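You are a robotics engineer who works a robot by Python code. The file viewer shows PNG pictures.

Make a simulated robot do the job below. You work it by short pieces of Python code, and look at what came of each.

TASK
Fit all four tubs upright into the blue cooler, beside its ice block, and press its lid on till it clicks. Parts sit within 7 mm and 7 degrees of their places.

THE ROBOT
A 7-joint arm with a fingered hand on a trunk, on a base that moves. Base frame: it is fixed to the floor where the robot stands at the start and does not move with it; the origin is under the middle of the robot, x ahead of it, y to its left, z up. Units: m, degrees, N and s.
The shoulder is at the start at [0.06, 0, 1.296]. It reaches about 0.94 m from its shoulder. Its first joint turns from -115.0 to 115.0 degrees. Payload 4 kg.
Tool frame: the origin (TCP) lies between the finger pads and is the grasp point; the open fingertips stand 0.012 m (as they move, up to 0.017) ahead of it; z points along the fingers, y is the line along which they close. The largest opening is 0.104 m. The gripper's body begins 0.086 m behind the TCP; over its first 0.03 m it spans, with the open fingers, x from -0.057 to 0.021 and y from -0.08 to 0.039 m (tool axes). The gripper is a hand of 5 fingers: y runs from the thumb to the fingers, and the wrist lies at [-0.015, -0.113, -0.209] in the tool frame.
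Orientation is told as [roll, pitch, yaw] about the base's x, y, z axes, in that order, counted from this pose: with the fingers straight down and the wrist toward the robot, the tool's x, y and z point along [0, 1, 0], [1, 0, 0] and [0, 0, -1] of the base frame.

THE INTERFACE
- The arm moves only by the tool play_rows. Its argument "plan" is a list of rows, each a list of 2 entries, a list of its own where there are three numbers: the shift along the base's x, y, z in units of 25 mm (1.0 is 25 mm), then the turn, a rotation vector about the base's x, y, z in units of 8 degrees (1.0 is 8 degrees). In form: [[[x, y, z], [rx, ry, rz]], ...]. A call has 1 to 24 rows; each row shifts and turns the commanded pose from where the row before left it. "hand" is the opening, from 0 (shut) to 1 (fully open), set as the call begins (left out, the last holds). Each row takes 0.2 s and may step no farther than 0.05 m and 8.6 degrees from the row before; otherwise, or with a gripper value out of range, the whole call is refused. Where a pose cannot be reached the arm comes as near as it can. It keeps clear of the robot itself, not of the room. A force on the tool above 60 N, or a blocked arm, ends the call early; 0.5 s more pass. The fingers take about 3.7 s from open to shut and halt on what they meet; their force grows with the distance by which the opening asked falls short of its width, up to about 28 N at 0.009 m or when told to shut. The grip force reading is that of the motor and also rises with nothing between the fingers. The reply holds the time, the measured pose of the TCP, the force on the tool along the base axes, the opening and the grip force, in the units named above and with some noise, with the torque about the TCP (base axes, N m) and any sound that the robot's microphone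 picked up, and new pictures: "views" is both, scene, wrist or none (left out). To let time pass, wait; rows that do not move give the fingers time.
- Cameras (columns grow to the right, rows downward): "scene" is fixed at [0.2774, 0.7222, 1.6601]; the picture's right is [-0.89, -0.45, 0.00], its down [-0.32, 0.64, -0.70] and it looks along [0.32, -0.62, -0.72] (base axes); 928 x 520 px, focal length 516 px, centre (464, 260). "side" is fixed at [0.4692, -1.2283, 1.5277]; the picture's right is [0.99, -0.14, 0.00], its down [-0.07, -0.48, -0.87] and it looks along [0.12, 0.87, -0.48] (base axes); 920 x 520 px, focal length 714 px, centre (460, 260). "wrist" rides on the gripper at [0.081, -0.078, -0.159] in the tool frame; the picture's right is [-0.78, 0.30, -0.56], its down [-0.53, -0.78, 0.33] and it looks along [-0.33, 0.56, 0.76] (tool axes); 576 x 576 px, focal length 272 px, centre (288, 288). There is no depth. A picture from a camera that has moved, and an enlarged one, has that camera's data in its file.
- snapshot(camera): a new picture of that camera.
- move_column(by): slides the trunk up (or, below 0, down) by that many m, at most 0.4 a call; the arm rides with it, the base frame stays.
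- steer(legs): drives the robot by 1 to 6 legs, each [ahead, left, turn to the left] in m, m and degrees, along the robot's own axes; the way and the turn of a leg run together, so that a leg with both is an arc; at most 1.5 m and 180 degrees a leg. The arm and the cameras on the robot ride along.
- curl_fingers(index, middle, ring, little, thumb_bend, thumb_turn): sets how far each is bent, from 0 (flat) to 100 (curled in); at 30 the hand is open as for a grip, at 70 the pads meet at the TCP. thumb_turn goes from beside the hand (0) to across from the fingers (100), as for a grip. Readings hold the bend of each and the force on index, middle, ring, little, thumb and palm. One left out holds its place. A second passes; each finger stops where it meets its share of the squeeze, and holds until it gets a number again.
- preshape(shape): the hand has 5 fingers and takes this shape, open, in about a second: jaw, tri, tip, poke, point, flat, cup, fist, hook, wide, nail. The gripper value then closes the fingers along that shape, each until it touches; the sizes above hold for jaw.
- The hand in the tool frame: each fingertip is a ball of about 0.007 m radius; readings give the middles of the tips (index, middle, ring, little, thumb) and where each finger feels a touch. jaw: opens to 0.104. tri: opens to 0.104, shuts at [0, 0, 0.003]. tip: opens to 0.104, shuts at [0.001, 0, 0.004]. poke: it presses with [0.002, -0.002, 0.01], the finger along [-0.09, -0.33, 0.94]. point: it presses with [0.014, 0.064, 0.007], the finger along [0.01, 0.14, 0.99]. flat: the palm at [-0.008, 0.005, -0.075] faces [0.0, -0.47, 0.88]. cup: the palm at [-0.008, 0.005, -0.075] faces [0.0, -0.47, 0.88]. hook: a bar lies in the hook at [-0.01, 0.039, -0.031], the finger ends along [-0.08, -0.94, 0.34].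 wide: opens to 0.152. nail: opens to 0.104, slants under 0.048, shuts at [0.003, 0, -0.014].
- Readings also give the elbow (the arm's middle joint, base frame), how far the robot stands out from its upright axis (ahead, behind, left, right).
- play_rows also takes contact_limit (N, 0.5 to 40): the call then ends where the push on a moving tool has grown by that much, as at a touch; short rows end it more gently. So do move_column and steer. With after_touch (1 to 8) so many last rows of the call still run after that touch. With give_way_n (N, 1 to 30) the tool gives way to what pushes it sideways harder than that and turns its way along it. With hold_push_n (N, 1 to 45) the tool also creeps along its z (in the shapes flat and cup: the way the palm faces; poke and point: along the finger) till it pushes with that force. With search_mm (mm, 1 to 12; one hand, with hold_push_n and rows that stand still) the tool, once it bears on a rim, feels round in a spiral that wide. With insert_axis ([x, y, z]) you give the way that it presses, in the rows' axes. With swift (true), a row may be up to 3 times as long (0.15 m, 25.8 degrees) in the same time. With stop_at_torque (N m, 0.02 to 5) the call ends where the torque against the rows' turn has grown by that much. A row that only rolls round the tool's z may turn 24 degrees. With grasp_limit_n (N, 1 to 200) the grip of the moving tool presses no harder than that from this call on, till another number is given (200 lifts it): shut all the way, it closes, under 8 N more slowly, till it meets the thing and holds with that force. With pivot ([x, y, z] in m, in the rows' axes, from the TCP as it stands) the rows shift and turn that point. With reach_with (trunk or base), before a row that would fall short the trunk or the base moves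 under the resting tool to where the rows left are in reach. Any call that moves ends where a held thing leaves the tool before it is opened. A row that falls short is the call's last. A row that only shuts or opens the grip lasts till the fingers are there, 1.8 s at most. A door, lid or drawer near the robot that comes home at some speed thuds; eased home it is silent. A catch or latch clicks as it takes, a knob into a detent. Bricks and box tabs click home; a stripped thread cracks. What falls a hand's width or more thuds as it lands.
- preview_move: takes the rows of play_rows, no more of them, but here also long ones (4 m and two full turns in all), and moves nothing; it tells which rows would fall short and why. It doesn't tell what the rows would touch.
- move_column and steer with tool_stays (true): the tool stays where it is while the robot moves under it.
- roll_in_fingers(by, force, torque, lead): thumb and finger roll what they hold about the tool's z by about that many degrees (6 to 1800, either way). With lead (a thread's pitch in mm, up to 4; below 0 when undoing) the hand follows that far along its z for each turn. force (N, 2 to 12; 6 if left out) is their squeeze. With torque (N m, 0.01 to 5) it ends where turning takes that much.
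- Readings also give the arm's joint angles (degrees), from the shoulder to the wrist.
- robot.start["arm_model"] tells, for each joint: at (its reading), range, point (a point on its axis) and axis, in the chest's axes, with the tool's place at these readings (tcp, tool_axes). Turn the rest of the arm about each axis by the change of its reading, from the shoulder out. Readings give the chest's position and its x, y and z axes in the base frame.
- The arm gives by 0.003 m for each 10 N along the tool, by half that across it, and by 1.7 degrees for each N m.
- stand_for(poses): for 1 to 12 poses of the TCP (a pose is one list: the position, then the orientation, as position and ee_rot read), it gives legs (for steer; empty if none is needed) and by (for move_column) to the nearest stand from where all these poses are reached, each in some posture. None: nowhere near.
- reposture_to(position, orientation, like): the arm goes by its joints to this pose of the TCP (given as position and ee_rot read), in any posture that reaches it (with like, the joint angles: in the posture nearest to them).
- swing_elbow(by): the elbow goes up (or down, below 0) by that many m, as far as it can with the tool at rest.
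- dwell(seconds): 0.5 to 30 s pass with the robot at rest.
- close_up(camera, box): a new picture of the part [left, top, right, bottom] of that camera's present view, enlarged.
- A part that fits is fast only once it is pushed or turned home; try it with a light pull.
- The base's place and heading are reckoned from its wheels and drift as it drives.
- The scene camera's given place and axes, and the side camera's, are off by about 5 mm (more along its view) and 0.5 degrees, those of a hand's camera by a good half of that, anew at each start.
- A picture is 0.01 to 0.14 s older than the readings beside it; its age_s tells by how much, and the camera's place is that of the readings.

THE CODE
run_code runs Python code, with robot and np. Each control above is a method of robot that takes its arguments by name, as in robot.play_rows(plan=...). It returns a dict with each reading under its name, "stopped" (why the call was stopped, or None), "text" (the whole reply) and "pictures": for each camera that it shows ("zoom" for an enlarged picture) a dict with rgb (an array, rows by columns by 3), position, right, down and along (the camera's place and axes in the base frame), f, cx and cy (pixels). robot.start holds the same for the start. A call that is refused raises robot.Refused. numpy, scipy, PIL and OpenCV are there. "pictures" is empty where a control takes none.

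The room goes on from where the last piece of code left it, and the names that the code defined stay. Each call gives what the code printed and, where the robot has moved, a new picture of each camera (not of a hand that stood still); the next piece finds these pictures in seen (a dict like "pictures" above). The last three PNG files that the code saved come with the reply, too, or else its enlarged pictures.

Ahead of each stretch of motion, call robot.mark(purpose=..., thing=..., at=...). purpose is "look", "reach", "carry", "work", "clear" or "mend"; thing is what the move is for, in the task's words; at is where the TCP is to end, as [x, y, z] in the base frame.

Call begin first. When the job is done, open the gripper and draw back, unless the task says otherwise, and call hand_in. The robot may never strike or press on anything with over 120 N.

Request:
begin()

```text
The code runs in /workdir/runs/start0.
time_s: 0.0
position: [0.2913, -0.3443, 1.0928]
ee_rot: [0.0, 0.0, 0.1]
force: [0.6, 0.2, -0.1]
ft_torque: [-0.01, 0.0, 0.02]
opening: 0.1037
grip_force: 0.0
shape: jaw
bend: [30.0, 30.0, 30.0, 30.0, 30.0, 97.0]
finger forces: [0.1, 0.0, 0.1, 0.0, 0.1, 0.1]
fingertips: [[0.0061, 0.0583, 0.003], [-0.0106, 0.059, 0.0045], [-0.0285, 0.0598, 0.0], [-0.0428, 0.057, -0.0186], [0.0, -0.0588, 0.001]]
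joint angles: [95.7, 35.3, 28.8, 114.6, 42.7, 28.7, -110.2]
elbow: [0.0379, -0.2011, 1.5837]
trunk travel left (down, up): [-0.876, 0.114]
robot x, y, heading: [0.0057, -0.0003, 0.0]
stands out: [0.368, 0.276, 0.276, 0.416]
chest position: [-0.0001, -0.0004, 1.296]
chest axes: [[1.0, 0.0, -0.0003], [0.0, 1.0, 0.0008], [0.0003, -0.0008, 1.0]]
at 0 s; pictures: scene, wrist, side
```

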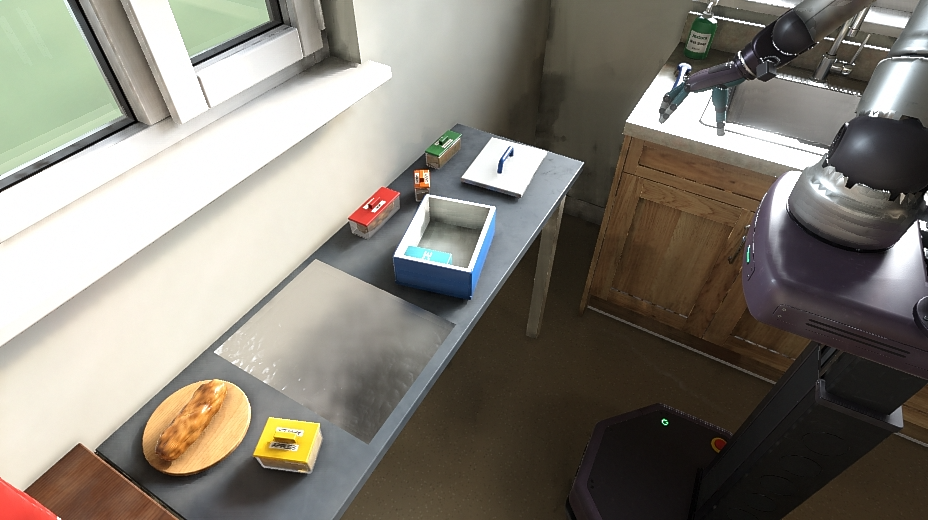

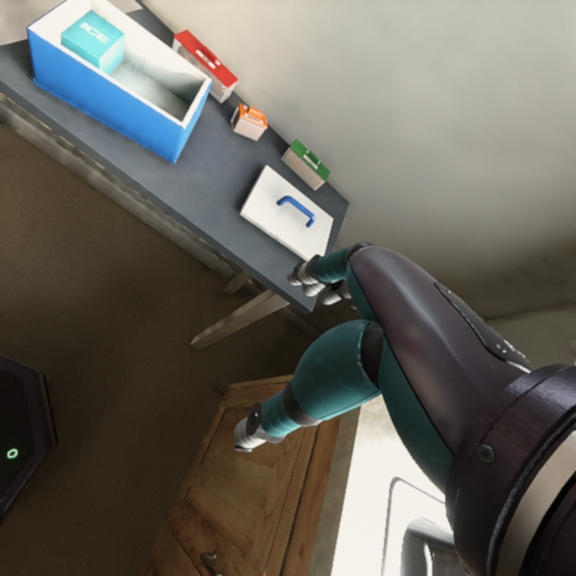

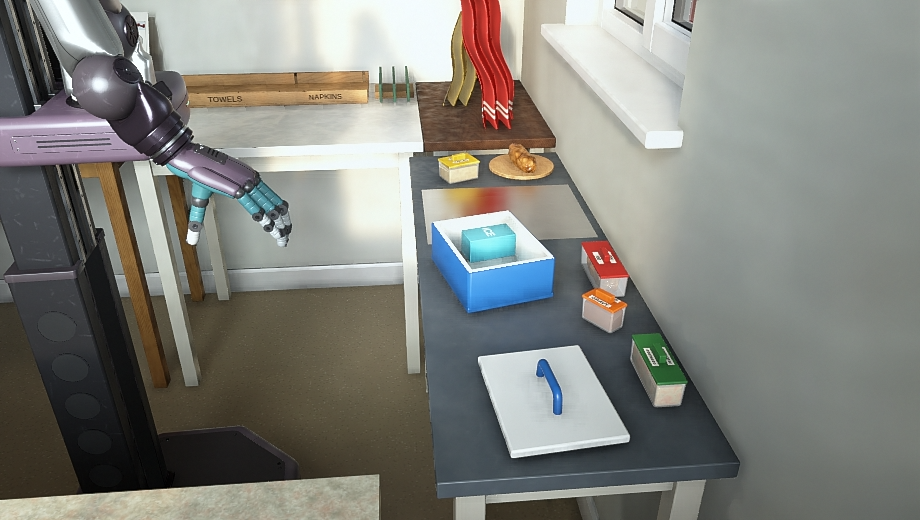

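```python
import numpy as np, json
from PIL import Image
S=robot.start
print(S.keys())
print(S['arm_model'])
for k,p in S['pictures'].items():
    print(k,{a:(b if a!='rgb' else b.shape) for a,b in p.items()})
def zoom(cam,box,name):
    r=robot.close_up(camera=cam,box=box)
    p=r['pictures']['zoom']
    Image.fromarray(p['rgb']).save(name)
    print(name,{a:(b if a!='rgb' else b.shape) for a,b in p.items()})
    return p
z1=zoom('scene',[370,170,520,310],'z1.png')
z2=zoom('side',[420,190,570,330],'z2.png')
z3=zoom('wrist',[10,0,230,180],'z3.png')
```

```text
dict_keys(['stopped', 'text', 'time_s', 'position', 'ee_rot', 'force', 'ft_torque', 'opening', 'grip_force', 'shape', 'bend', 'finger forces', 'fingertips', 'joint angles', 'elbow', 'trunk travel left (down, up)', 'robot x, y, heading', 'stands out', 'chest position', 'chest axes', 'pictures', 'arm_model'])
{'at': [95.67, 35.27, 28.8, 114.62, 42.69, 28.72, -110.16], 'range': [[-112.0, 112.0], [-18.0, 155.0], [-147.0, 147.0], [2.0, 152.0], [-164.0, 164.0], [-115.0, 115.0], [-172.0, 172.0]], 'point': [[0.0597, 0.0009, -0.0999], [0.0596, 0.001, 0.0001], [0.0536, -0.0593, 0.0859], [0.0396, -0.1999, 0.286], [0.0839, -0.2505, 0.1965], [0.178, -0.358, 0.0062], [0.2202, -0.3581, -0.0497]], 'axis': [[0.0003, -0.0008, -1.0], [0.9951, -0.0988, 0.0004], [-0.0573, -0.574, 0.8169], [0.9108, 0.3051, 0.2782], [0.3956, -0.4518, -0.7996], [0.7497, -0.3441, 0.5653], [0.6019, -0.0006, -0.7986]], 'slides': [False, False, False, False, False, False, False], 'tcp': [0.2915, -0.3432, -0.2031], 'tool_axes': [[0.0, 1.0, -0.0008], [1.0, 0.0, 0.0001], [0.0001, -0.0008, -1.0]]}
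scene {'position': array([0.2774, 0.7222, 1.6601]), 'right': array([-0.8915, -0.453 ,  0.    ]), 'down': array([-0.3246,  0.6387, -0.6977]), 'along': array([ 0.3161, -0.622 , -0.7164]), 'f': 515.6, 'cx': 464.0, 'cy': 260.0, 'age_s': 0.067, 'rgb': (520, 928, 3)}
wrist {'position': array([ 0.2144, -0.2637,  1.2517]), 'right': array([ 0.2959, -0.7757,  0.5575]), 'down': array([-0.7763, -0.5354, -0.333 ]), 'along': array([ 0.5567, -0.3342, -0.7605]), 'f': 272.5, 'cx': 288.0, 'cy': 288.0, 'age_s': 0.098, 'rgb': (576, 576, 3)}
side {'position': array([ 0.4692, -1.2283,  1.5277]), 'right': array([ 0.9905, -0.1377,  0.    ]), 'down': array([-0.0667, -0.4799, -0.8748]), 'along': array([ 0.1204,  0.8664, -0.4845]), 'f': 714.3, 'cx': 460.0, 'cy': 260.0, 'age_s': 0.095, 'rgb': (520, 920, 3)}
z1.png {'position': array([0.2774, 0.7222, 1.6601]), 'right': array([-0.8915, -0.453 ,  0.    ]), 'down': array([-0.3246,  0.6387, -0.6977]), 'along': array([ 0.3161, -0.622 , -0.7164]), 'f': 1915.0, 'cx': 534.6, 'cy': 334.3, 'age_s': 0.067, 'rgb': (520, 928, 3)}
z2.png {'position': array([ 0.4692, -1.2283,  1.5277]), 'right': array([ 0.9905, -0.1377,  0.    ]), 'down': array([-0.0667, -0.4799, -0.8748]), 'along': array([ 0.1204,  0.8664, -0.4845]), 'f': 2653.3, 'cx': 330.0, 'cy': 260.0, 'age_s': 0.095, 'rgb': (520, 920, 3)}
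z3.png {'position': array([ 0.2144, -0.2637,  1.2517]), 'right': array([ 0.2959, -0.7757,  0.5575]), 'down': array([-0.7763, -0.5354, -0.333 ]), 'along': array([ 0.5567, -0.3342, -0.7605]), 'f': 713.5, 'cx': 727.9, 'cy': 754.0, 'age_s': 0.098, 'rgb': (576, 576, 3)}
at 0 s; pictures: z1.png, z2.png, z3.png
```

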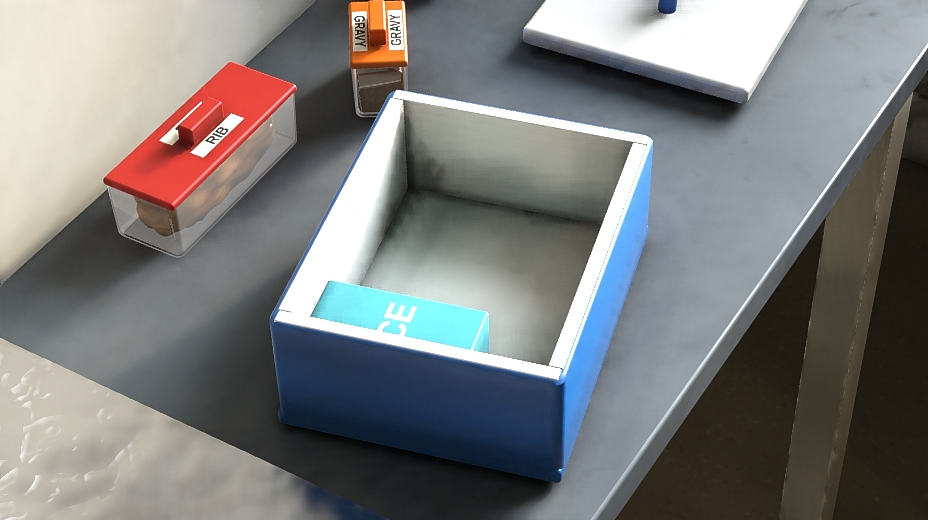

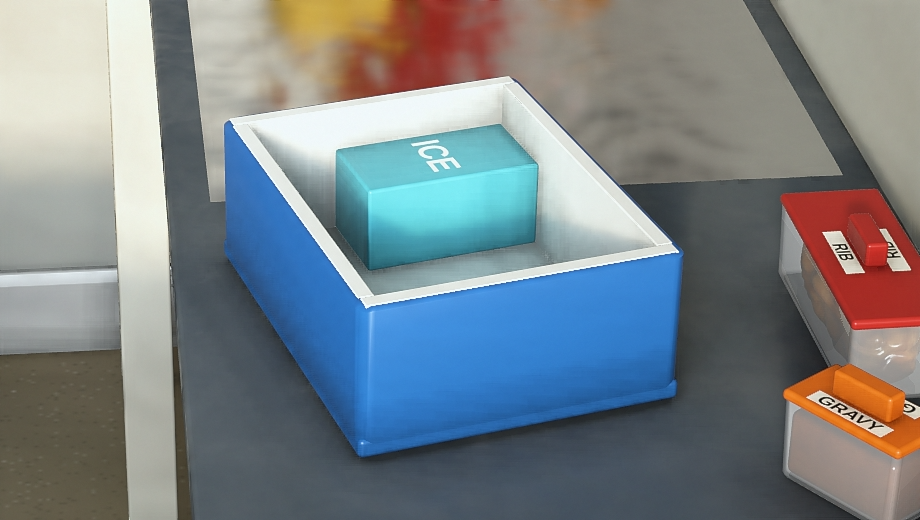

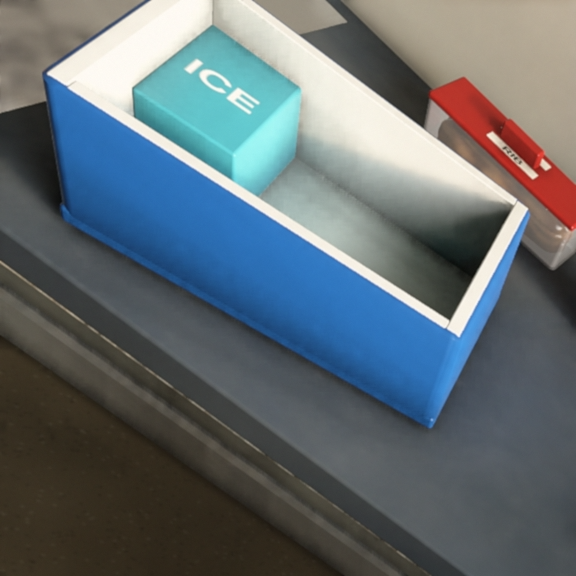

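```python
Z={'z1':z1,'z2':z2,'z3':z3}
def zoom(cam,box,name):
    r=robot.close_up(camera=cam,box=box)
    p=r['pictures']['zoom']
    Image.fromarray(p['rgb']).save(name+'.png')
    Z[name]=p
    print(name,p['f'],p['cx'],p['cy'],p['rgb'].shape)
    return p
zoom('scene',[320,160,474,246],'a1');
zoom('side',[530,240,690,335],'a2');
zoom('wrist',[165,15,285,145],'a3');
```

```text
a1 3106.9 867.7 603.5 (520, 928, 3)
a2 3910.1 -361.1 109.5 (520, 920, 3)
a3 1207.4 567.1 1209.6 (576, 576, 3)
at 0 s; pictures: a1.png, a2.png, a3.png
```

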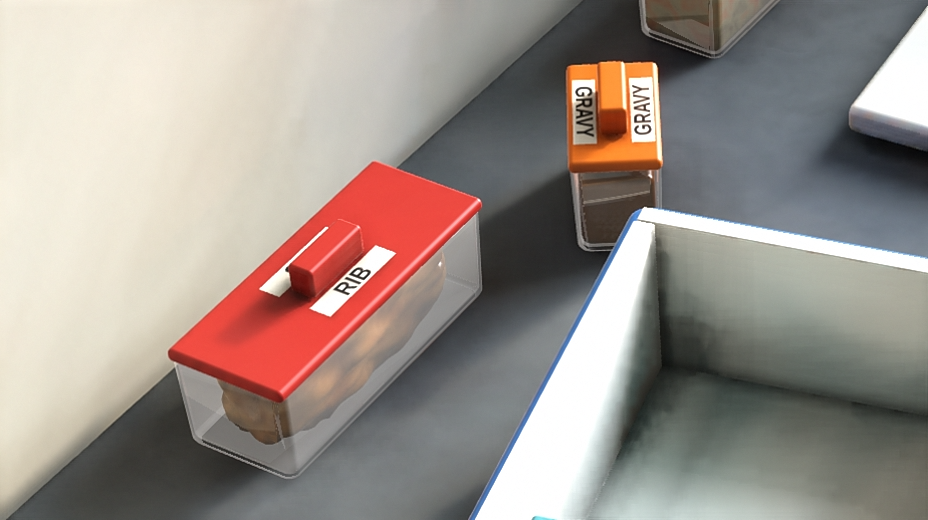

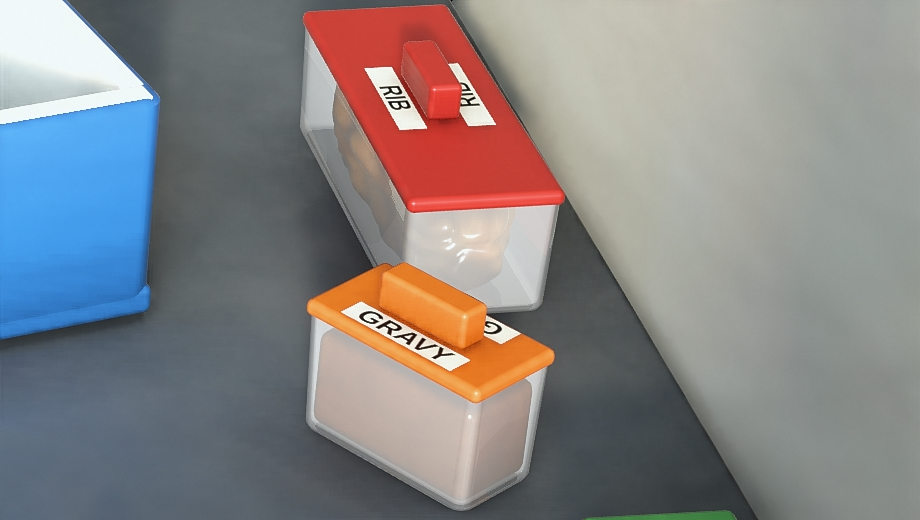

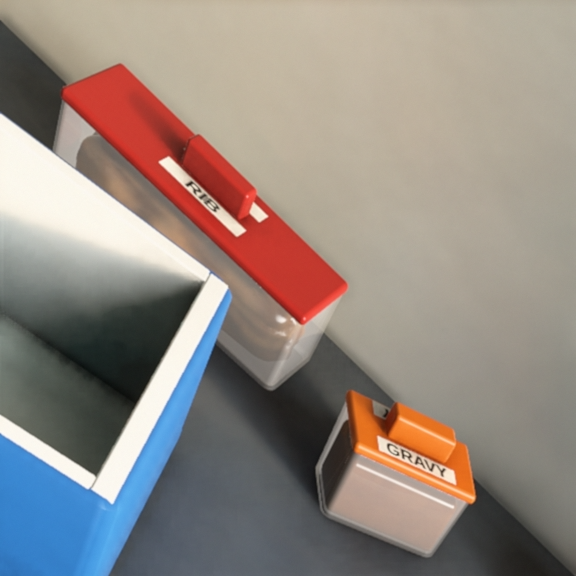

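```python
zoom('scene',[410,118,564,204],'b1');
zoom('side',[470,325,720,465],'b2');
zoom('wrist',[230,130,360,265],'b3');
```

```text
b1 3106.9 325.4 856.6 (520, 928, 3)
b2 2628.8 -36.8 -236.8 (520, 920, 3)
b3 1162.7 258.1 674.1 (576, 576, 3)
at 0 s; pictures: b1.png, b2.png, b3.png
```

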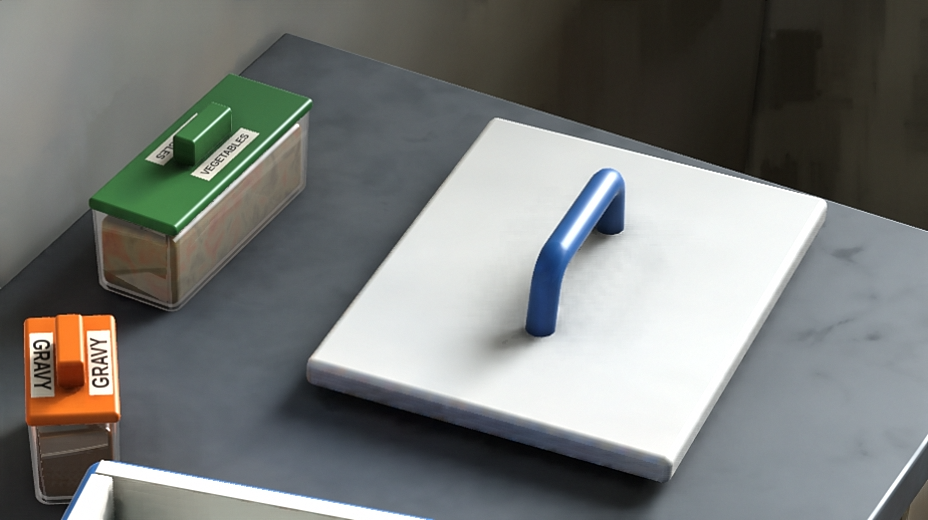

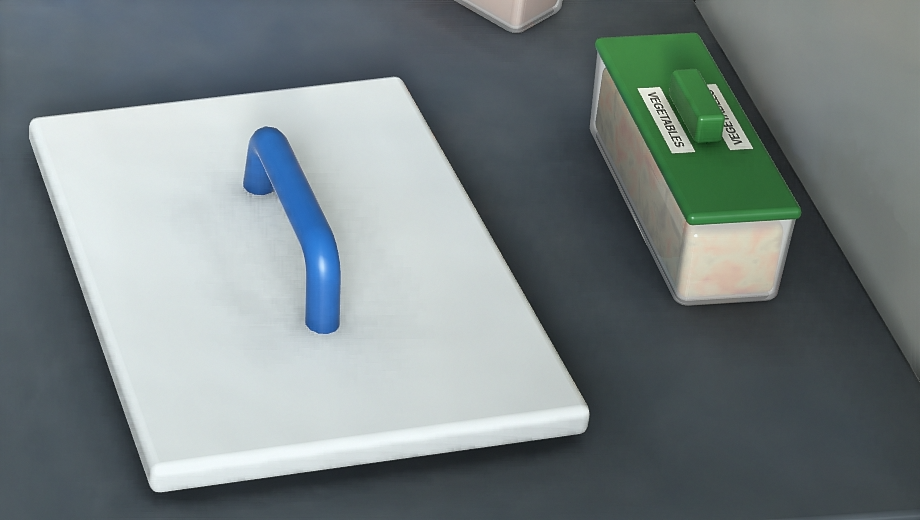

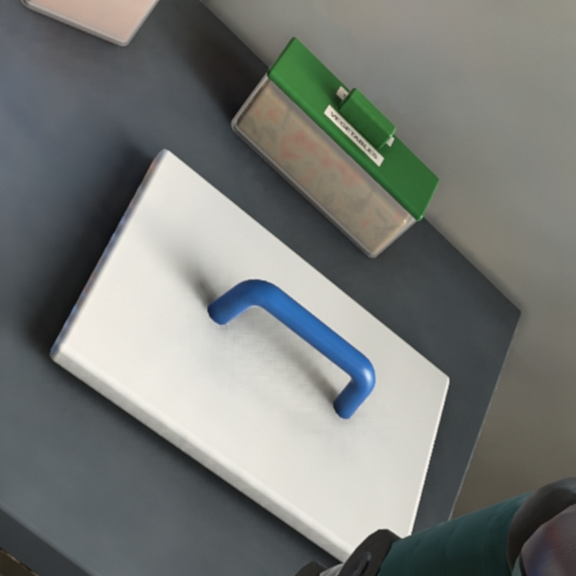

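```python
zoom('scene',[210,400,364,486],'c1');
zoom('side',[390,128,543,214],'c2');
zoom('side',[585,325,738,411],'c3');
```

```text
c1 3106.9 1530.6 -842.8 (520, 928, 3)
c2 4295.4 420.9 795.2 (520, 920, 3)
c3 4295.4 -751.6 -389.4 (520, 920, 3)
at 0 s; pictures: c1.png, c2.png, c3.png
```

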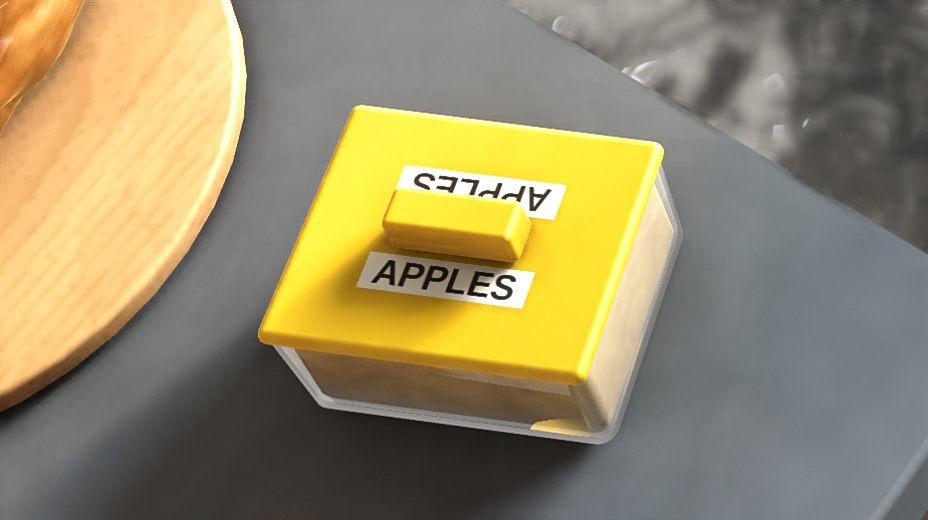

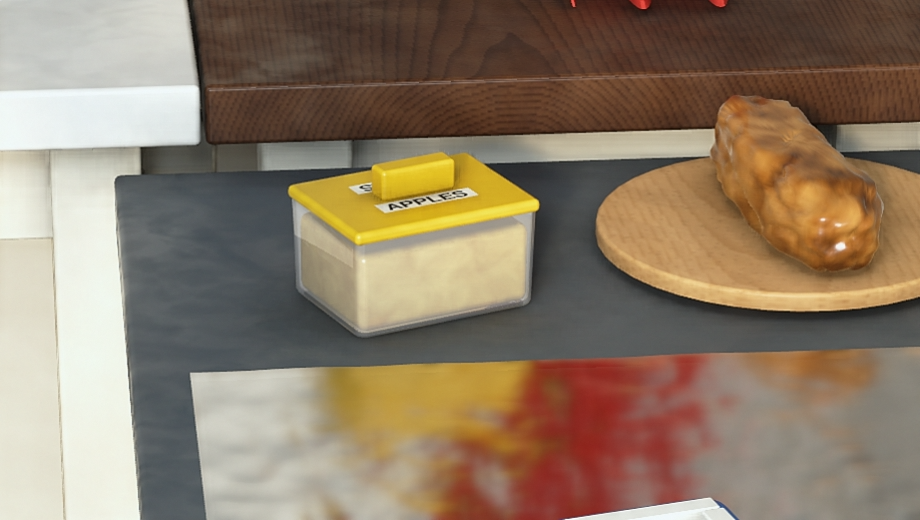

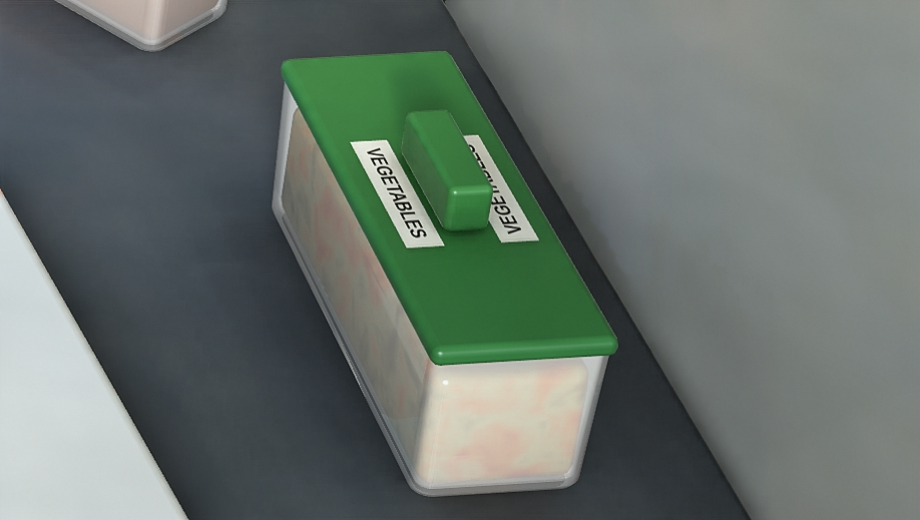

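```python
np.set_printoptions(precision=4,suppress=True,linewidth=160)
def ray(p,uv):
    d=p['along']+p['right']*(uv[0]-p['cx'])/p['f']+p['down']*(uv[1]-p['cy'])/p['f']
    return np.array(p['position']),d/np.linalg.norm(d)
def tri(*obs):
    A=np.zeros((3,3));b=np.zeros(3);R=[]
    for n,uv in obs:
        o,d=ray(Z[n] if isinstance(n,str) else n,uv);M=np.eye(3)-np.outer(d,d);A+=M;b+=M@o;R.append((o,M))
    X=np.linalg.solve(A,b)
    return X,np.array([np.linalg.norm(M@(X-o)) for o,M in R])
def proj(p,X):
    d=np.array(X)-p['position'];z=d@p['along']
    return np.stack([p['cx']+p['f']*(d@p['right'])/z,p['cy']+p['f']*(d@p['down'])/z],-1)
def onz(p,uv,z):
    o,d=ray(Z[p] if isinstance(p,str) else p,uv);return o+d*(z-o[2])/d[2]
OBS={
'ci++':[('z1',(293,312)),('z2',(503,83))],
'ci-+':[('z1',(548,366)),('z2',(245,124)),('z3',(80,82))],
'ci--':[('z1',(633,143)),('z2',(374,296)),('z3',(449,319))],
'ci+-':[('z1',(404,99)),('z2',(657,245)),('z3',(513,206))],
'ice--':[('z1',(489,312)),('z2',(368,192)),('z3',(233,153))],
'ice+-':[('z1',(328,281)),('z2',(538,164)),('z3',(301,90))],
'ice++':[('z2',(500,124)),('z3',(213,26))],
'ice-+':[('z2',(336,150)),('z3',(133,88))],
'iceb+-':[('z2',(536,242)),('z3',(296,156))],
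'cb--':[('z2',(361,457)),('z3',(432,430))],
'cb-+':[('z1',(560,483)),('z2',(224,255)),('z3',(62,217))],
'r++':[('a1',(168,352)),('a2',(446,3)),('a3',(121,63))],
'r-+':[('a1',(281,394)),('a2',(302,11)),('a3',(62,90))],
'r--':[('a1',(483,201)),('a2',(408,201)),('a3',(303,319))],
'r+-':[('a1',(374,160)),('a2',(567,192)),('a3',(349,286))],
'o1':[('a1',(567,164)),('a2',(387,261)),('a3',(381,400))],
'o2':[('a1',(663,162)),('a2',(305,301)),('a3',(349,390))],
'o3':[('a1',(658,62)),('a2',(476,393)),('a3',(476,498))],
'o4':[('a1',(567,65)),('a2',(556,350)),('a3',(468,444))],
'g++':[('b1',(89,200)),('c3',(448,50)),('b3',(294,37))],
'g-+':[('b1',(176,229)),('c3',(281,60)),('b3',(267,73))],
'g--':[('b1',(313,100)),('c3',(433,349)),('b3',(421,217))],
'g+-':[('b1',(231,73)),('c3',(619,338)),('b3',(439,180))],
'y1':[('c1',(258,333)),('c2',(465,151))],
'y2':[('c1',(584,373)),('c2',(287,186))],
'y3':[('c1',(663,143)),('c2',(358,235))],
'y4':[('c1',(354,104)),('c2',(541,201))],
'l++':[('b1',(307,361)),('b2',(400,76)),('b3',(165,149))],
'l-+':[('b1',(671,461)),('b2',(29,119)),('b3',(54,353))],
'l--':[('b1',(828,200)),('b2',(152,467))],
'l+-':[('b1',(495,117)),('b2',(590,405)),('b3',(450,378))],
'tab+-':[('b1',(285,33)),('b3',(521,312))],
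}
OBS['o1']=OBS['o1'][:2]+[('a3',(349,390))]
OBS['o2']=OBS['o2'][:2]+[('a3',(355,448))]
P={}
for k,o in OBS.items():
    X,e=tri(*o);P[k]=X;print(k,X,e*1000)
def rect(keys):
    pts=[P[k] for k in keys]
    print(keys,'c',np.mean(pts,0),[ (round(np.linalg.norm(pts[i]-pts[(i+1)%4])*1000,1),round(np.degrees(np.arctan2(*(pts[(i+1)%4]-pts[i])[1::-1])),1)) for i in range(4)])
for s in ['ci','ice','r','g','l']:
    rect([s+t for t in ['++','-+','--','+-']])
rect(['o1','o2','o3','o4']);rect(['y1','y2','y3','y4'])
```

```text
ci++ [0.75   0.0994 0.8904] [2.322 2.322]
ci-+ [0.6018 0.07   0.889 ] [1.7965 1.4639 0.9725]
ci-- [ 0.6418 -0.1253  0.8884] [2.907  2.3518 0.6249]
ci+- [ 0.7893 -0.0964  0.8893] [2.1595 2.9037 0.9999]
ice-- [0.6624 0.0277 0.8653] [2.0742 2.0599 0.4374]
ice+- [0.7602 0.0472 0.8644] [1.6193 2.4301 0.8977]
ice++ [0.7511 0.1013 0.8639] [1.1395 1.1395]
ice-+ [0.6542 0.0816 0.8641] [0.9304 0.9304]
iceb+- [0.7627 0.0478 0.8159] [0.7674 0.7674]
cb-- [ 0.6348 -0.1401  0.8049] [1.8347 1.8347]
cb-+ [0.5892 0.0797 0.8043] [1.7383 1.3677 0.7711]
r++ [0.9464 0.0204 0.8505] [2.0636 2.5221 0.7337]
r-+ [0.8913 0.0214 0.8506] [1.3718 2.1814 1.0604]
r-- [ 0.8872 -0.1186  0.8496] [2.5428 2.7765 0.4901]
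r+- [ 0.9428 -0.1211  0.8497] [2.4766 3.0236 0.7343]
o1 [ 0.8683 -0.1562  0.8493] [2.0355 2.6562 0.6797]
o2 [ 0.8337 -0.1766  0.8488] [2.475  3.1641 0.7583]
o3 [ 0.8714 -0.2375  0.8495] [3.3148 2.8624 0.5513]
o4 [ 0.9052 -0.2172  0.8499] [2.974  2.4878 0.5344]
g++ [ 0.9266 -0.3102  0.8489] [3.1614 3.3235 0.1825]
g-+ [ 0.8796 -0.3077  0.8483] [2.7388 3.6069 1.0213]
g-- [ 0.8739 -0.433   0.8487] [3.673  3.3864 0.527 ]
g+- [ 0.9206 -0.4359  0.8488] [3.9862 4.0614 0.0848]
y1 [0.7376 0.5618 0.8526] [0.2215 0.2215]
y2 [0.6542 0.531  0.852 ] [0.5156 0.5156]
y3 [0.6771 0.4696 0.8516] [1.2144 1.2144]
y4 [0.7612 0.4994 0.8513] [0.6905 0.6905]
l++ [ 0.7998 -0.2832  0.8182] [2.7852 3.0749 0.6356]
l-+ [ 0.626  -0.2912  0.8167] [1.4438 4.0628 2.7431]
l-- [ 0.6375 -0.5095  0.8169] [3.4088 3.4088]
l+- [ 0.8099 -0.504   0.8187] [4.6632 4.5591 1.3265]
tab+- [ 0.9505 -0.5549  0.7982] [1.9662 1.9662]
['ci++', 'ci-+', 'ci--', 'ci+-'] c [ 0.6957 -0.0131  0.8893] [(np.float64(151.1), np.float64(-168.8)), (np.float64(199.4), np.float64(-78.4)), (np.float64(150.2), np.float64(11.1)), (np.float64(199.8), np.float64(101.3))]
['ice++', 'ice-+', 'ice--', 'ice+-'] c [0.707  0.0645 0.8644] [(np.float64(98.9), np.float64(-168.5)), (np.float64(54.6), np.float64(-81.4)), (np.float64(99.7), np.float64(11.3)), (np.float64(54.8), np.float64(99.6))]
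['r++', 'r-+', 'r--', 'r+-'] c [ 0.9169 -0.0495  0.8501] [(np.float64(55.1), np.float64(178.9)), (np.float64(140.0), np.float64(-91.7)), (np.float64(55.7), np.float64(-2.6)), (np.float64(141.5), np.float64(88.6))]
['g++', 'g-+', 'g--', 'g+-'] c [ 0.9002 -0.3717  0.8487] [(np.float64(47.1), np.float64(177.0)), (np.float64(125.4), np.float64(-92.6)), (np.float64(46.7), np.float64(-3.5)), (np.float64(125.8), np.float64(87.2))]
['l++', 'l-+', 'l--', 'l+-'] c [ 0.7183 -0.397   0.8176] [(np.float64(174.0), np.float64(-177.3)), (np.float64(218.6), np.float64(-87.0)), (np.float64(172.5), np.float64(1.8)), (np.float64(221.0), np.float64(92.6))]
['o1', 'o2', 'o3', 'o4'] c [ 0.8696 -0.1969  0.8494] [(np.float64(40.2), np.float64(-149.5)), (np.float64(71.6), np.float64(-58.3)), (np.float64(39.5), np.float64(30.9)), (np.float64(71.3), np.float64(121.2))]
['y1', 'y2', 'y3', 'y4'] c [0.7075 0.5155 0.8519] [(np.float64(88.8), np.float64(-159.7)), (np.float64(65.5), np.float64(-69.6)), (np.float64(89.2), np.float64(19.5)), (np.float64(66.7), np.float64(110.8))]
at 0 s; pictures: none, as the robot has not moved
```

```python
zoom('side',[420,203,573,289],'d1');
zoom('scene',[372,186,526,272],'d2');
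zoom('scene',[372,222,526,308],'d3');
```

```text
d1 4295.4 240.5 344.2 (520, 920, 3)
d2 3106.9 554.4 446.8 (520, 928, 3)
d3 3106.9 554.4 229.9 (520, 928, 3)
at 0 s; pictures: d1.png, d2.png, d3.png
```

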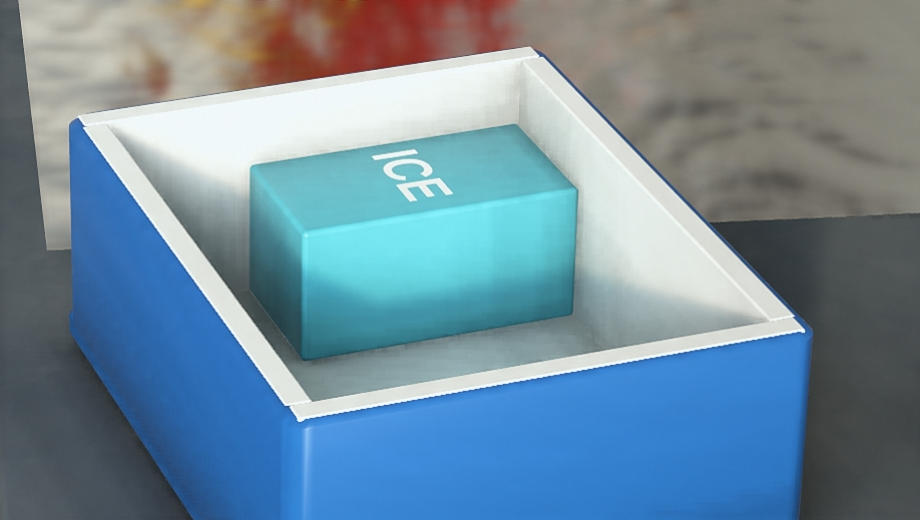

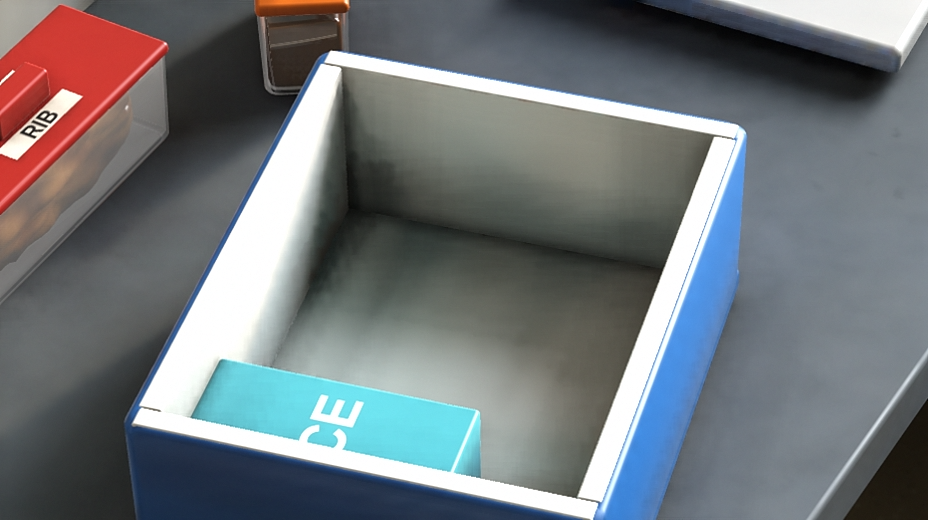

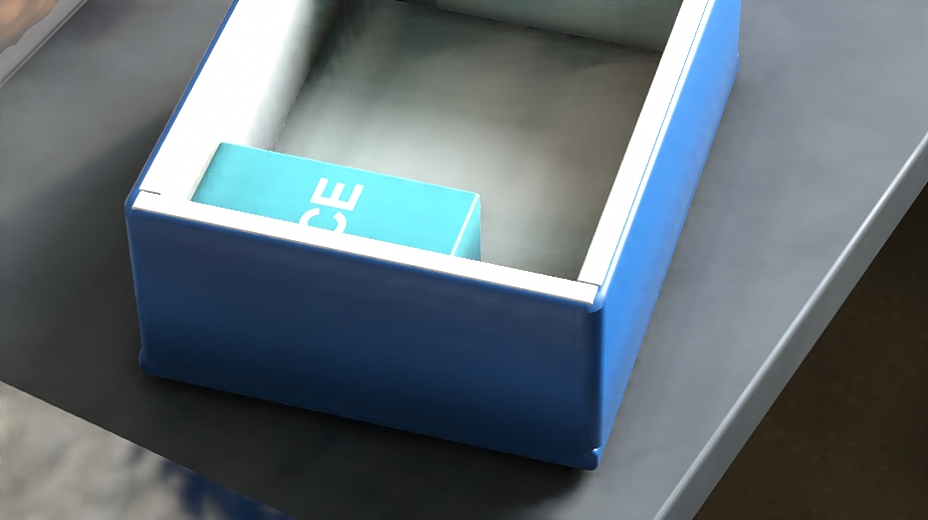

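```python
zoom('side',[420,240,573,326],'d4');
zoom('wrist',[20,0,135,115],'d5');
zoom('wrist',[105,50,220,165],'d6');
```

```text
d4 4295.4 240.5 121.7 (520, 920, 3)
d5 1364.9 1342.3 1442.5 (576, 576, 3)
d6 1364.9 916.6 1192.1 (576, 576, 3)
at 0 s; pictures: d4.png, d5.png, d6.png
```

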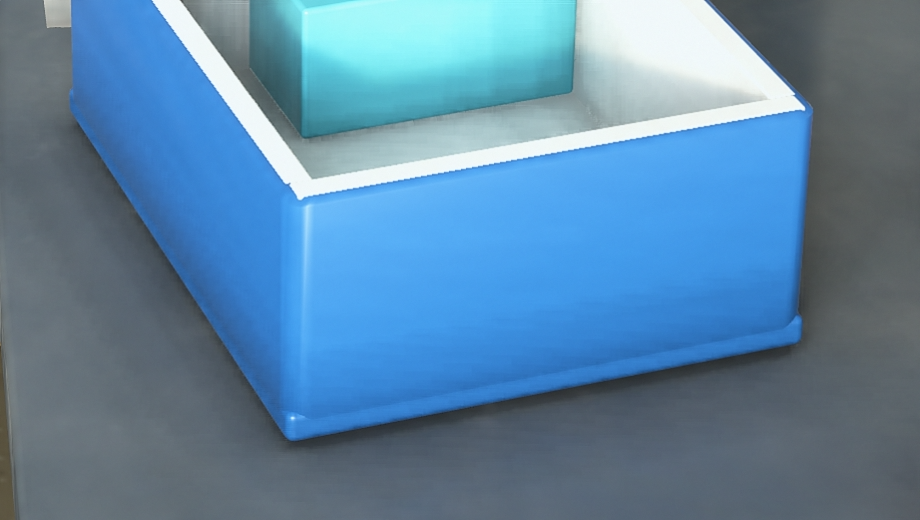

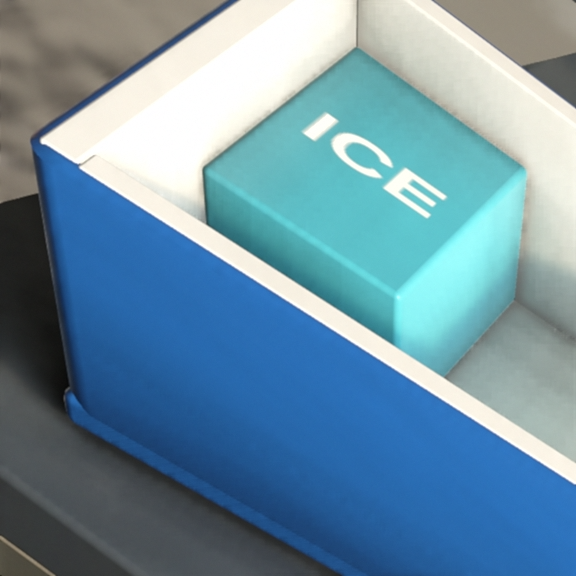

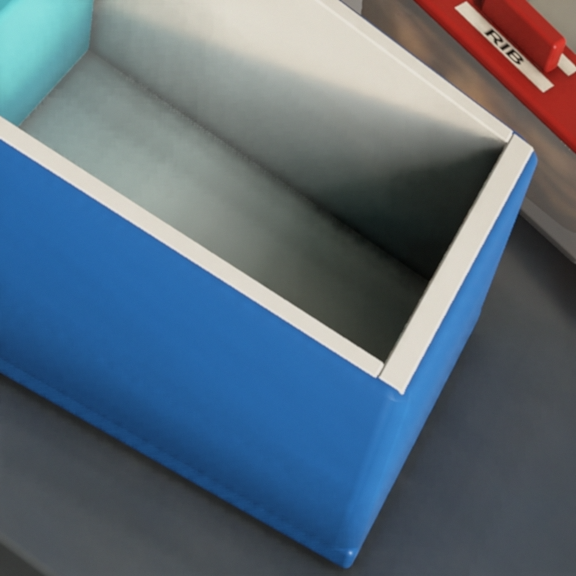

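```python
import cv2, itertools, copy
from scipy.spatial.transform import Rotation as Rot
from scipy.optimize import least_squares
from scipy.ndimage import map_coordinates, gaussian_filter1d
def Rz(a):
    a=np.radians(a);return np.array([[np.cos(a),-np.sin(a),0],[np.sin(a),np.cos(a),0],[0,0,1]])
def rv(v): return cv2.Rodrigues(np.radians(np.array(v,float)))[0]
# all parameters in mm / deg
M={}
for c in ['scene','side','wrist']:
    for k in ['tx','ty','tz','rx','ry','rz']: M[c+'.'+k]=0.
for k in ['x','y','yaw']: M['st0.'+k]=0.;M['st1.'+k]=0.
def setpose(n,x,y,z,yaw,rx=0,ry=0):
    M.update({n+'.x':x,n+'.y':y,n+'.z':z,n+'.yaw':yaw,n+'.rx':rx,n+'.ry':ry})
for n,a,b,pose in [('red',71,28,(916.9,-49.5,850,88.3)),('green',63,23.7,(900.2,-371.7,849,87.3)),('orange',36,20.2,(869.6,-196.9,849.4,121.2)),('yellow',45,33.3,(707.5,515.5,852,20.3))]:
    M[n+'.a']=a;M[n+'.b']=b;setpose(n+'@0',*pose)
    M[n+'.la']=24;M[n+'.li']=9;M[n+'.lo']=19;M[n+'.ka']=20
M.update({'tub.t':5,'tub.r':2,'tub.kb':6,'tub.kh':14,'tub.kr':2})
M.update({'cool.A':75,'cool.B':99.7,'cool.w':7.5,'cool.W':10,'cool.H':88,'cool.r':3,'cool.iu':-25,'cool.iv':46,'cool.iz':-24.5,'cool.ir':1.5,'cool.fz':-75})
setpose('cool@0',695.7,-13.1,889.3,11.3)
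M.update({'lid.a':87,'lid.b':111,'lid.t':11,'lid.r':3,'lid.hr':6.5,'lid.hh':36,'lid.hl':45})
setpose('lid@0',718.3,-397,817.6,2.6)
for k,p in Z.items():
    p['cam']='wrist' if p['rgb'].shape[1]==576 else ('scene' if p['rgb'].shape[1]==928 else 'side');p['st']='st0'
def camof(p,m):
    R=np.stack([p['right'],p['down'],p['along']],1)
    if '_R' not in p:
        U,_,V=np.linalg.svd(R);p['_R']=U@V
    R=p['_R'];o=np.array(p['position'])*1000;c=p['cam']
    o=o+R@np.array([m[c+'.tx'],m[c+'.ty'],m[c+'.tz']]);R=R@rv([m[c+'.rx'],m[c+'.ry'],m[c+'.rz']])
    if c=='wrist':
        s=p['st'];Q=Rz(m[s+'.yaw']);o=Q@o+[m[s+'.x'],m[s+'.y'],0];R=Q@R
        v=p.get('view')
        if v and v+'.tx' in m:
            o=o+[m[v+'.tx'],m[v+'.ty'],m[v+'.tz']];R=rv([m[v+'.rx'],m[v+'.ry'],m[v+'.rz']])@R
    return o,R
def poseof(n,m):
    return np.array([m[n+'.x'],m[n+'.y'],m[n+'.z']]),rv([m[n+'.rx'],m[n+'.ry'],0])@Rz(m[n+'.yaw'])
def pj(p,X,m=None):
    o,R=camof(p,m or M);d=(np.array(X)-o)@R
    return np.stack([p['cx']+p['f']*d[...,0]/d[...,2],p['cy']+p['f']*d[...,1]/d[...,2]],-1)-0.5
def rays(p,uv,m=None):
    o,R=camof(p,m or M);uv=np.atleast_2d(uv)+0.5
    d=np.stack([(uv[:,0]-p['cx'])/p['f'],(uv[:,1]-p['cy'])/p['f'],np.ones(len(uv))],1)@R.T
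    return o,d/np.linalg.norm(d,axis=1)[:,None]
def tri2(*obs):
    A=np.zeros((3,3));b=np.zeros(3);R=[]
    for n,uv in obs:
        o,d=rays(Z[n],uv);d=d[0];Q=np.eye(3)-np.outer(d,d);A+=Q;b+=Q@o;R.append((o,Q))
    X=np.linalg.solve(A,b)
    return X,np.array([np.linalg.norm(Q@(X-o)) for o,Q in R])
def onz2(n,uv,z):
    o,d=rays(Z[n],uv);return (o+d*((z-o[2])/d[:,2])[:,None]).squeeze()
def loc(n,X):
    t,R=poseof(n,M);return (np.array(X)-t)@R
PRI={}
for c,s in [('scene',1),('side',1),('wrist',.55)]:
    for k,v in zip(['tx','ty','tz','rx','ry','rz'],[3,3,6,.3,.3,.3]): PRI[c+'.'+k]=(0,v*s)
keys=list(PRI)
def res(x):
    m=dict(M);m.update(zip(keys,x));r=[]
    for k,o in OBS.items():
        A=np.zeros((3,3));b=np.zeros(3);R=[]
        for n,uv in o:
            oo,d=rays(Z[n],uv,m);d=d[0];Q=np.eye(3)-np.outer(d,d);A+=Q;b+=Q@oo;R.append((oo,Q))
        X=np.linalg.solve(A,b)
        for oo,Q in R: r+=list(Q@(X-oo)/0.7)
    return np.array(r+[m[k]/PRI[k][1] for k in keys])
s=least_squares(res,np.zeros(len(keys)),loss='soft_l1');M.update(zip(keys,s.x));print(dict(zip(keys,s.x.round(2).tolist())))
np.set_printoptions(precision=2)
for k,o in OBS.items():
    X,e=tri2(*o);P[k]=X/1000;print(k,X,e)
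def rect(keys):
    pts=[P[k]*1000 for k in keys]
    print(keys[0],'c',np.mean(pts,0),np.array([(np.linalg.norm(pts[i]-pts[(i+1)%4]),np.degrees(np.arctan2(*(pts[(i+1)%4]-pts[i])[1::-1]))) for i in range(4)]).ravel())
    return np.mean(pts,0)
for s,n in [('ci','cool'),('r','red'),('g','green'),('l','lid')]:
    c=rect([s+t for t in ['++','-+','--','+-']]);M[n+'@0.x'],M[n+'@0.y'],M[n+'@0.z']=c
for s,n in [('o','orange'),('y','yellow')]:
    c=rect([s+t for t in '1234']);M[n+'@0.x'],M[n+'@0.y'],M[n+'@0.z']=c
print('labels')
print(loc('red@0',onz2('a2',[(364,68),(392,67),(427,128),(399,130),(496,125),(468,126)],M['red@0.z'])))
print(loc('green@0',onz2('c3',[(350,142),(386,140),(444,246),(406,248),(539,240),(501,242)],M['green@0.z'])))
print(loc('orange@0',onz2('a2',[(340,312),(360,302),(470,361),(451,371)],M['orange@0.z'])))
print(loc('yellow@0',onz2('c1',[(371,252),(535,271),(522,309),(357,287),(405,166),(567,184)],M['yellow@0.z'])))
print('knob',[loc('yellow@0',tri2(('c1',a),('c2',b))[0]) for a,b in [((382,222),(445,151)),((509,236),(372,163)),((522,204),(381,172)),((395,190),(454,158))]])
for k in ['ice--','ice+-','ice++','ice-+','iceb+-','cb--','cb-+']: print(k,loc('cool@0',P[k]*1000))
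```

```text
{'scene.tx': -0.71, 'scene.ty': 0.13, 'scene.tz': -0.83, 'scene.rx': 0.16, 'scene.ry': 0.04, 'scene.rz': -0.38, 'side.tx': -2.7, 'side.ty': 1.13, 'side.tz': 1.66, 'side.rx': 0.07, 'side.ry': -0.04, 'side.rz': 0.08, 'wrist.tx': 0.48, 'wrist.ty': -0.36, 'wrist.tz': 0.3, 'wrist.rx': 0.1, 'wrist.ry': 0.0, 'wrist.rz': -0.05}
ci++ [747.95  99.13 891.9 ] [0.44 0.44]
ci-+ [600.21  68.54 891.05] [0.73 1.07 1.15]
ci-- [ 640.35 -126.31  890.8 ] [0.41 0.37 0.68]
ci+- [787.62 -96.78 891.17] [0.52 0.27 0.7 ]
ice-- [660.71  26.55 867.42] [0.19 0.47 0.55]
ice+- [758.39  46.56 866.25] [0.22 0.5  0.59]
ice++ [747.17  98.51 866.68] [0.23 0.23]
ice-+ [650.69  78.62 867.07] [0.04 0.04]
iceb+- [758.79  45.38 818.93] [0.3 0.3]
cb-- [ 631.76 -141.56  807.83] [0.5 0.5]
cb-+ [587.34  77.97 806.85] [0.23 0.98 1.16]
r++ [944.32  20.59 852.06] [0.2  0.12 0.19]
r-+ [889.29  21.4  852.34] [0.63 0.26 0.39]
r-- [ 885.35 -118.42  851.51] [0.14 0.23 0.28]
r+- [ 940.98 -120.73  851.54] [0.11 0.17 0.16]
o1 [ 866.56 -156.08  851.39] [0.58 0.34 0.38]
o2 [ 831.98 -176.58  850.98] [0.25 0.29 0.5 ]
o3 [ 869.72 -237.24  851.71] [0.38 0.5  0.79]
o4 [ 903.53 -216.84  851.91] [0.32 0.66 0.86]
g++ [ 925.07 -309.6   851.06] [0.06 0.08 0.09]
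g-+ [ 878.1  -307.32  850.53] [0.7  0.24 0.89]
g-- [ 872.61 -432.41  851.12] [0.13 0.35 0.35]
g+- [ 919.21 -435.08  851.12] [0.38 0.33 0.25]
y1 [734.27 561.13 854.01] [0.21 0.21]
y2 [651.17 530.03 853.67] [0.07 0.07]
y3 [674.16 468.8  853.25] [0.45 0.45]
y4 [758.03 498.95 852.68] [0.07 0.07]
l++ [ 798.27 -283.24  820.78] [0.28 0.21 0.21]
l-+ [ 624.73 -291.98  819.89] [1.6  1.13 2.56]
l-- [ 636.47 -511.37  820.97] [0.11 0.11]
l+- [ 808.65 -503.55  821.56] [0.83 0.72 0.49]
tab+- [ 952.54 -555.13  800.62] [0.25 0.25]
ci++ c [694.03 -13.86 891.23] [ 150.88 -168.3   198.95  -78.36  150.2    11.34  199.89  101.45]
r++ c [914.98 -49.29 851.86] [ 55.03 179.15 139.89 -91.62  55.68  -2.37 141.36  88.65]
g++ c [ 898.75 -371.1   850.95] [ 47.03 177.23 125.21 -92.51  46.68  -3.28 125.62  87.33]
l++ c [ 717.03 -397.53  820.8 ] [ 173.77 -177.12  219.71  -86.94  172.36    2.6   220.55   92.7 ]
o1 c [ 867.95 -196.69  851.5 ] [  40.2  -149.34   71.44  -58.11   39.49   31.11   71.12  121.32]
y1 c [704.41 514.73 853.4 ] [  88.73 -159.48   65.4   -69.42   89.12   19.77   66.58  110.91]
labels
[[ 24.24  16.91   0.  ]
 [ 23.85   6.6    0.  ]
 [-21.85   6.86   0.  ]
 [-22.17  17.08   0.  ]
 [-22.44 -18.     0.  ]
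 [-22.05  -7.95   0.  ]]
[[ 23.73  16.73   0.  ]
 [ 23.72   6.94   0.  ]
 [-22.39   6.92   0.  ]
 [-22.3   16.88   0.  ]
 [-22.21 -18.17   0.  ]
 [-22.12  -8.18   0.  ]]
[[ 23.76  16.81   0.  ]
 [ 23.81   7.09   0.  ]
 [-22.5    6.94   0.  ]
 [-22.56  16.18   0.  ]]
[[ 23.42   7.75   0.  ]
 [-22.24   7.48   0.  ]
 [-22.39  18.02   0.  ]
 [ 23.44  17.57   0.  ]
 [ 23.47 -17.07   0.  ]
 [-22.49 -17.45   0.  ]]
knob [array([18.04,  5.01, 14.06]), array([-17.52,   5.14,  14.98]), array([-17.79,  -4.17,  14.14]), array([17.78, -4.03, 13.97])]
ice-- [-24.76  46.15 -23.8 ]
ice+- [ 74.94  46.63 -24.98]
ice++ [ 74.13  99.77 -24.55]
ice-+ [-24.38  99.18 -24.16]
iceb+- [ 75.11  45.4  -72.3 ]
cb-- [ -86.09 -113.02  -83.4 ]
cb-+ [-86.63 110.96 -84.38]
at 0 s; pictures: none, as the robot has not moved
```

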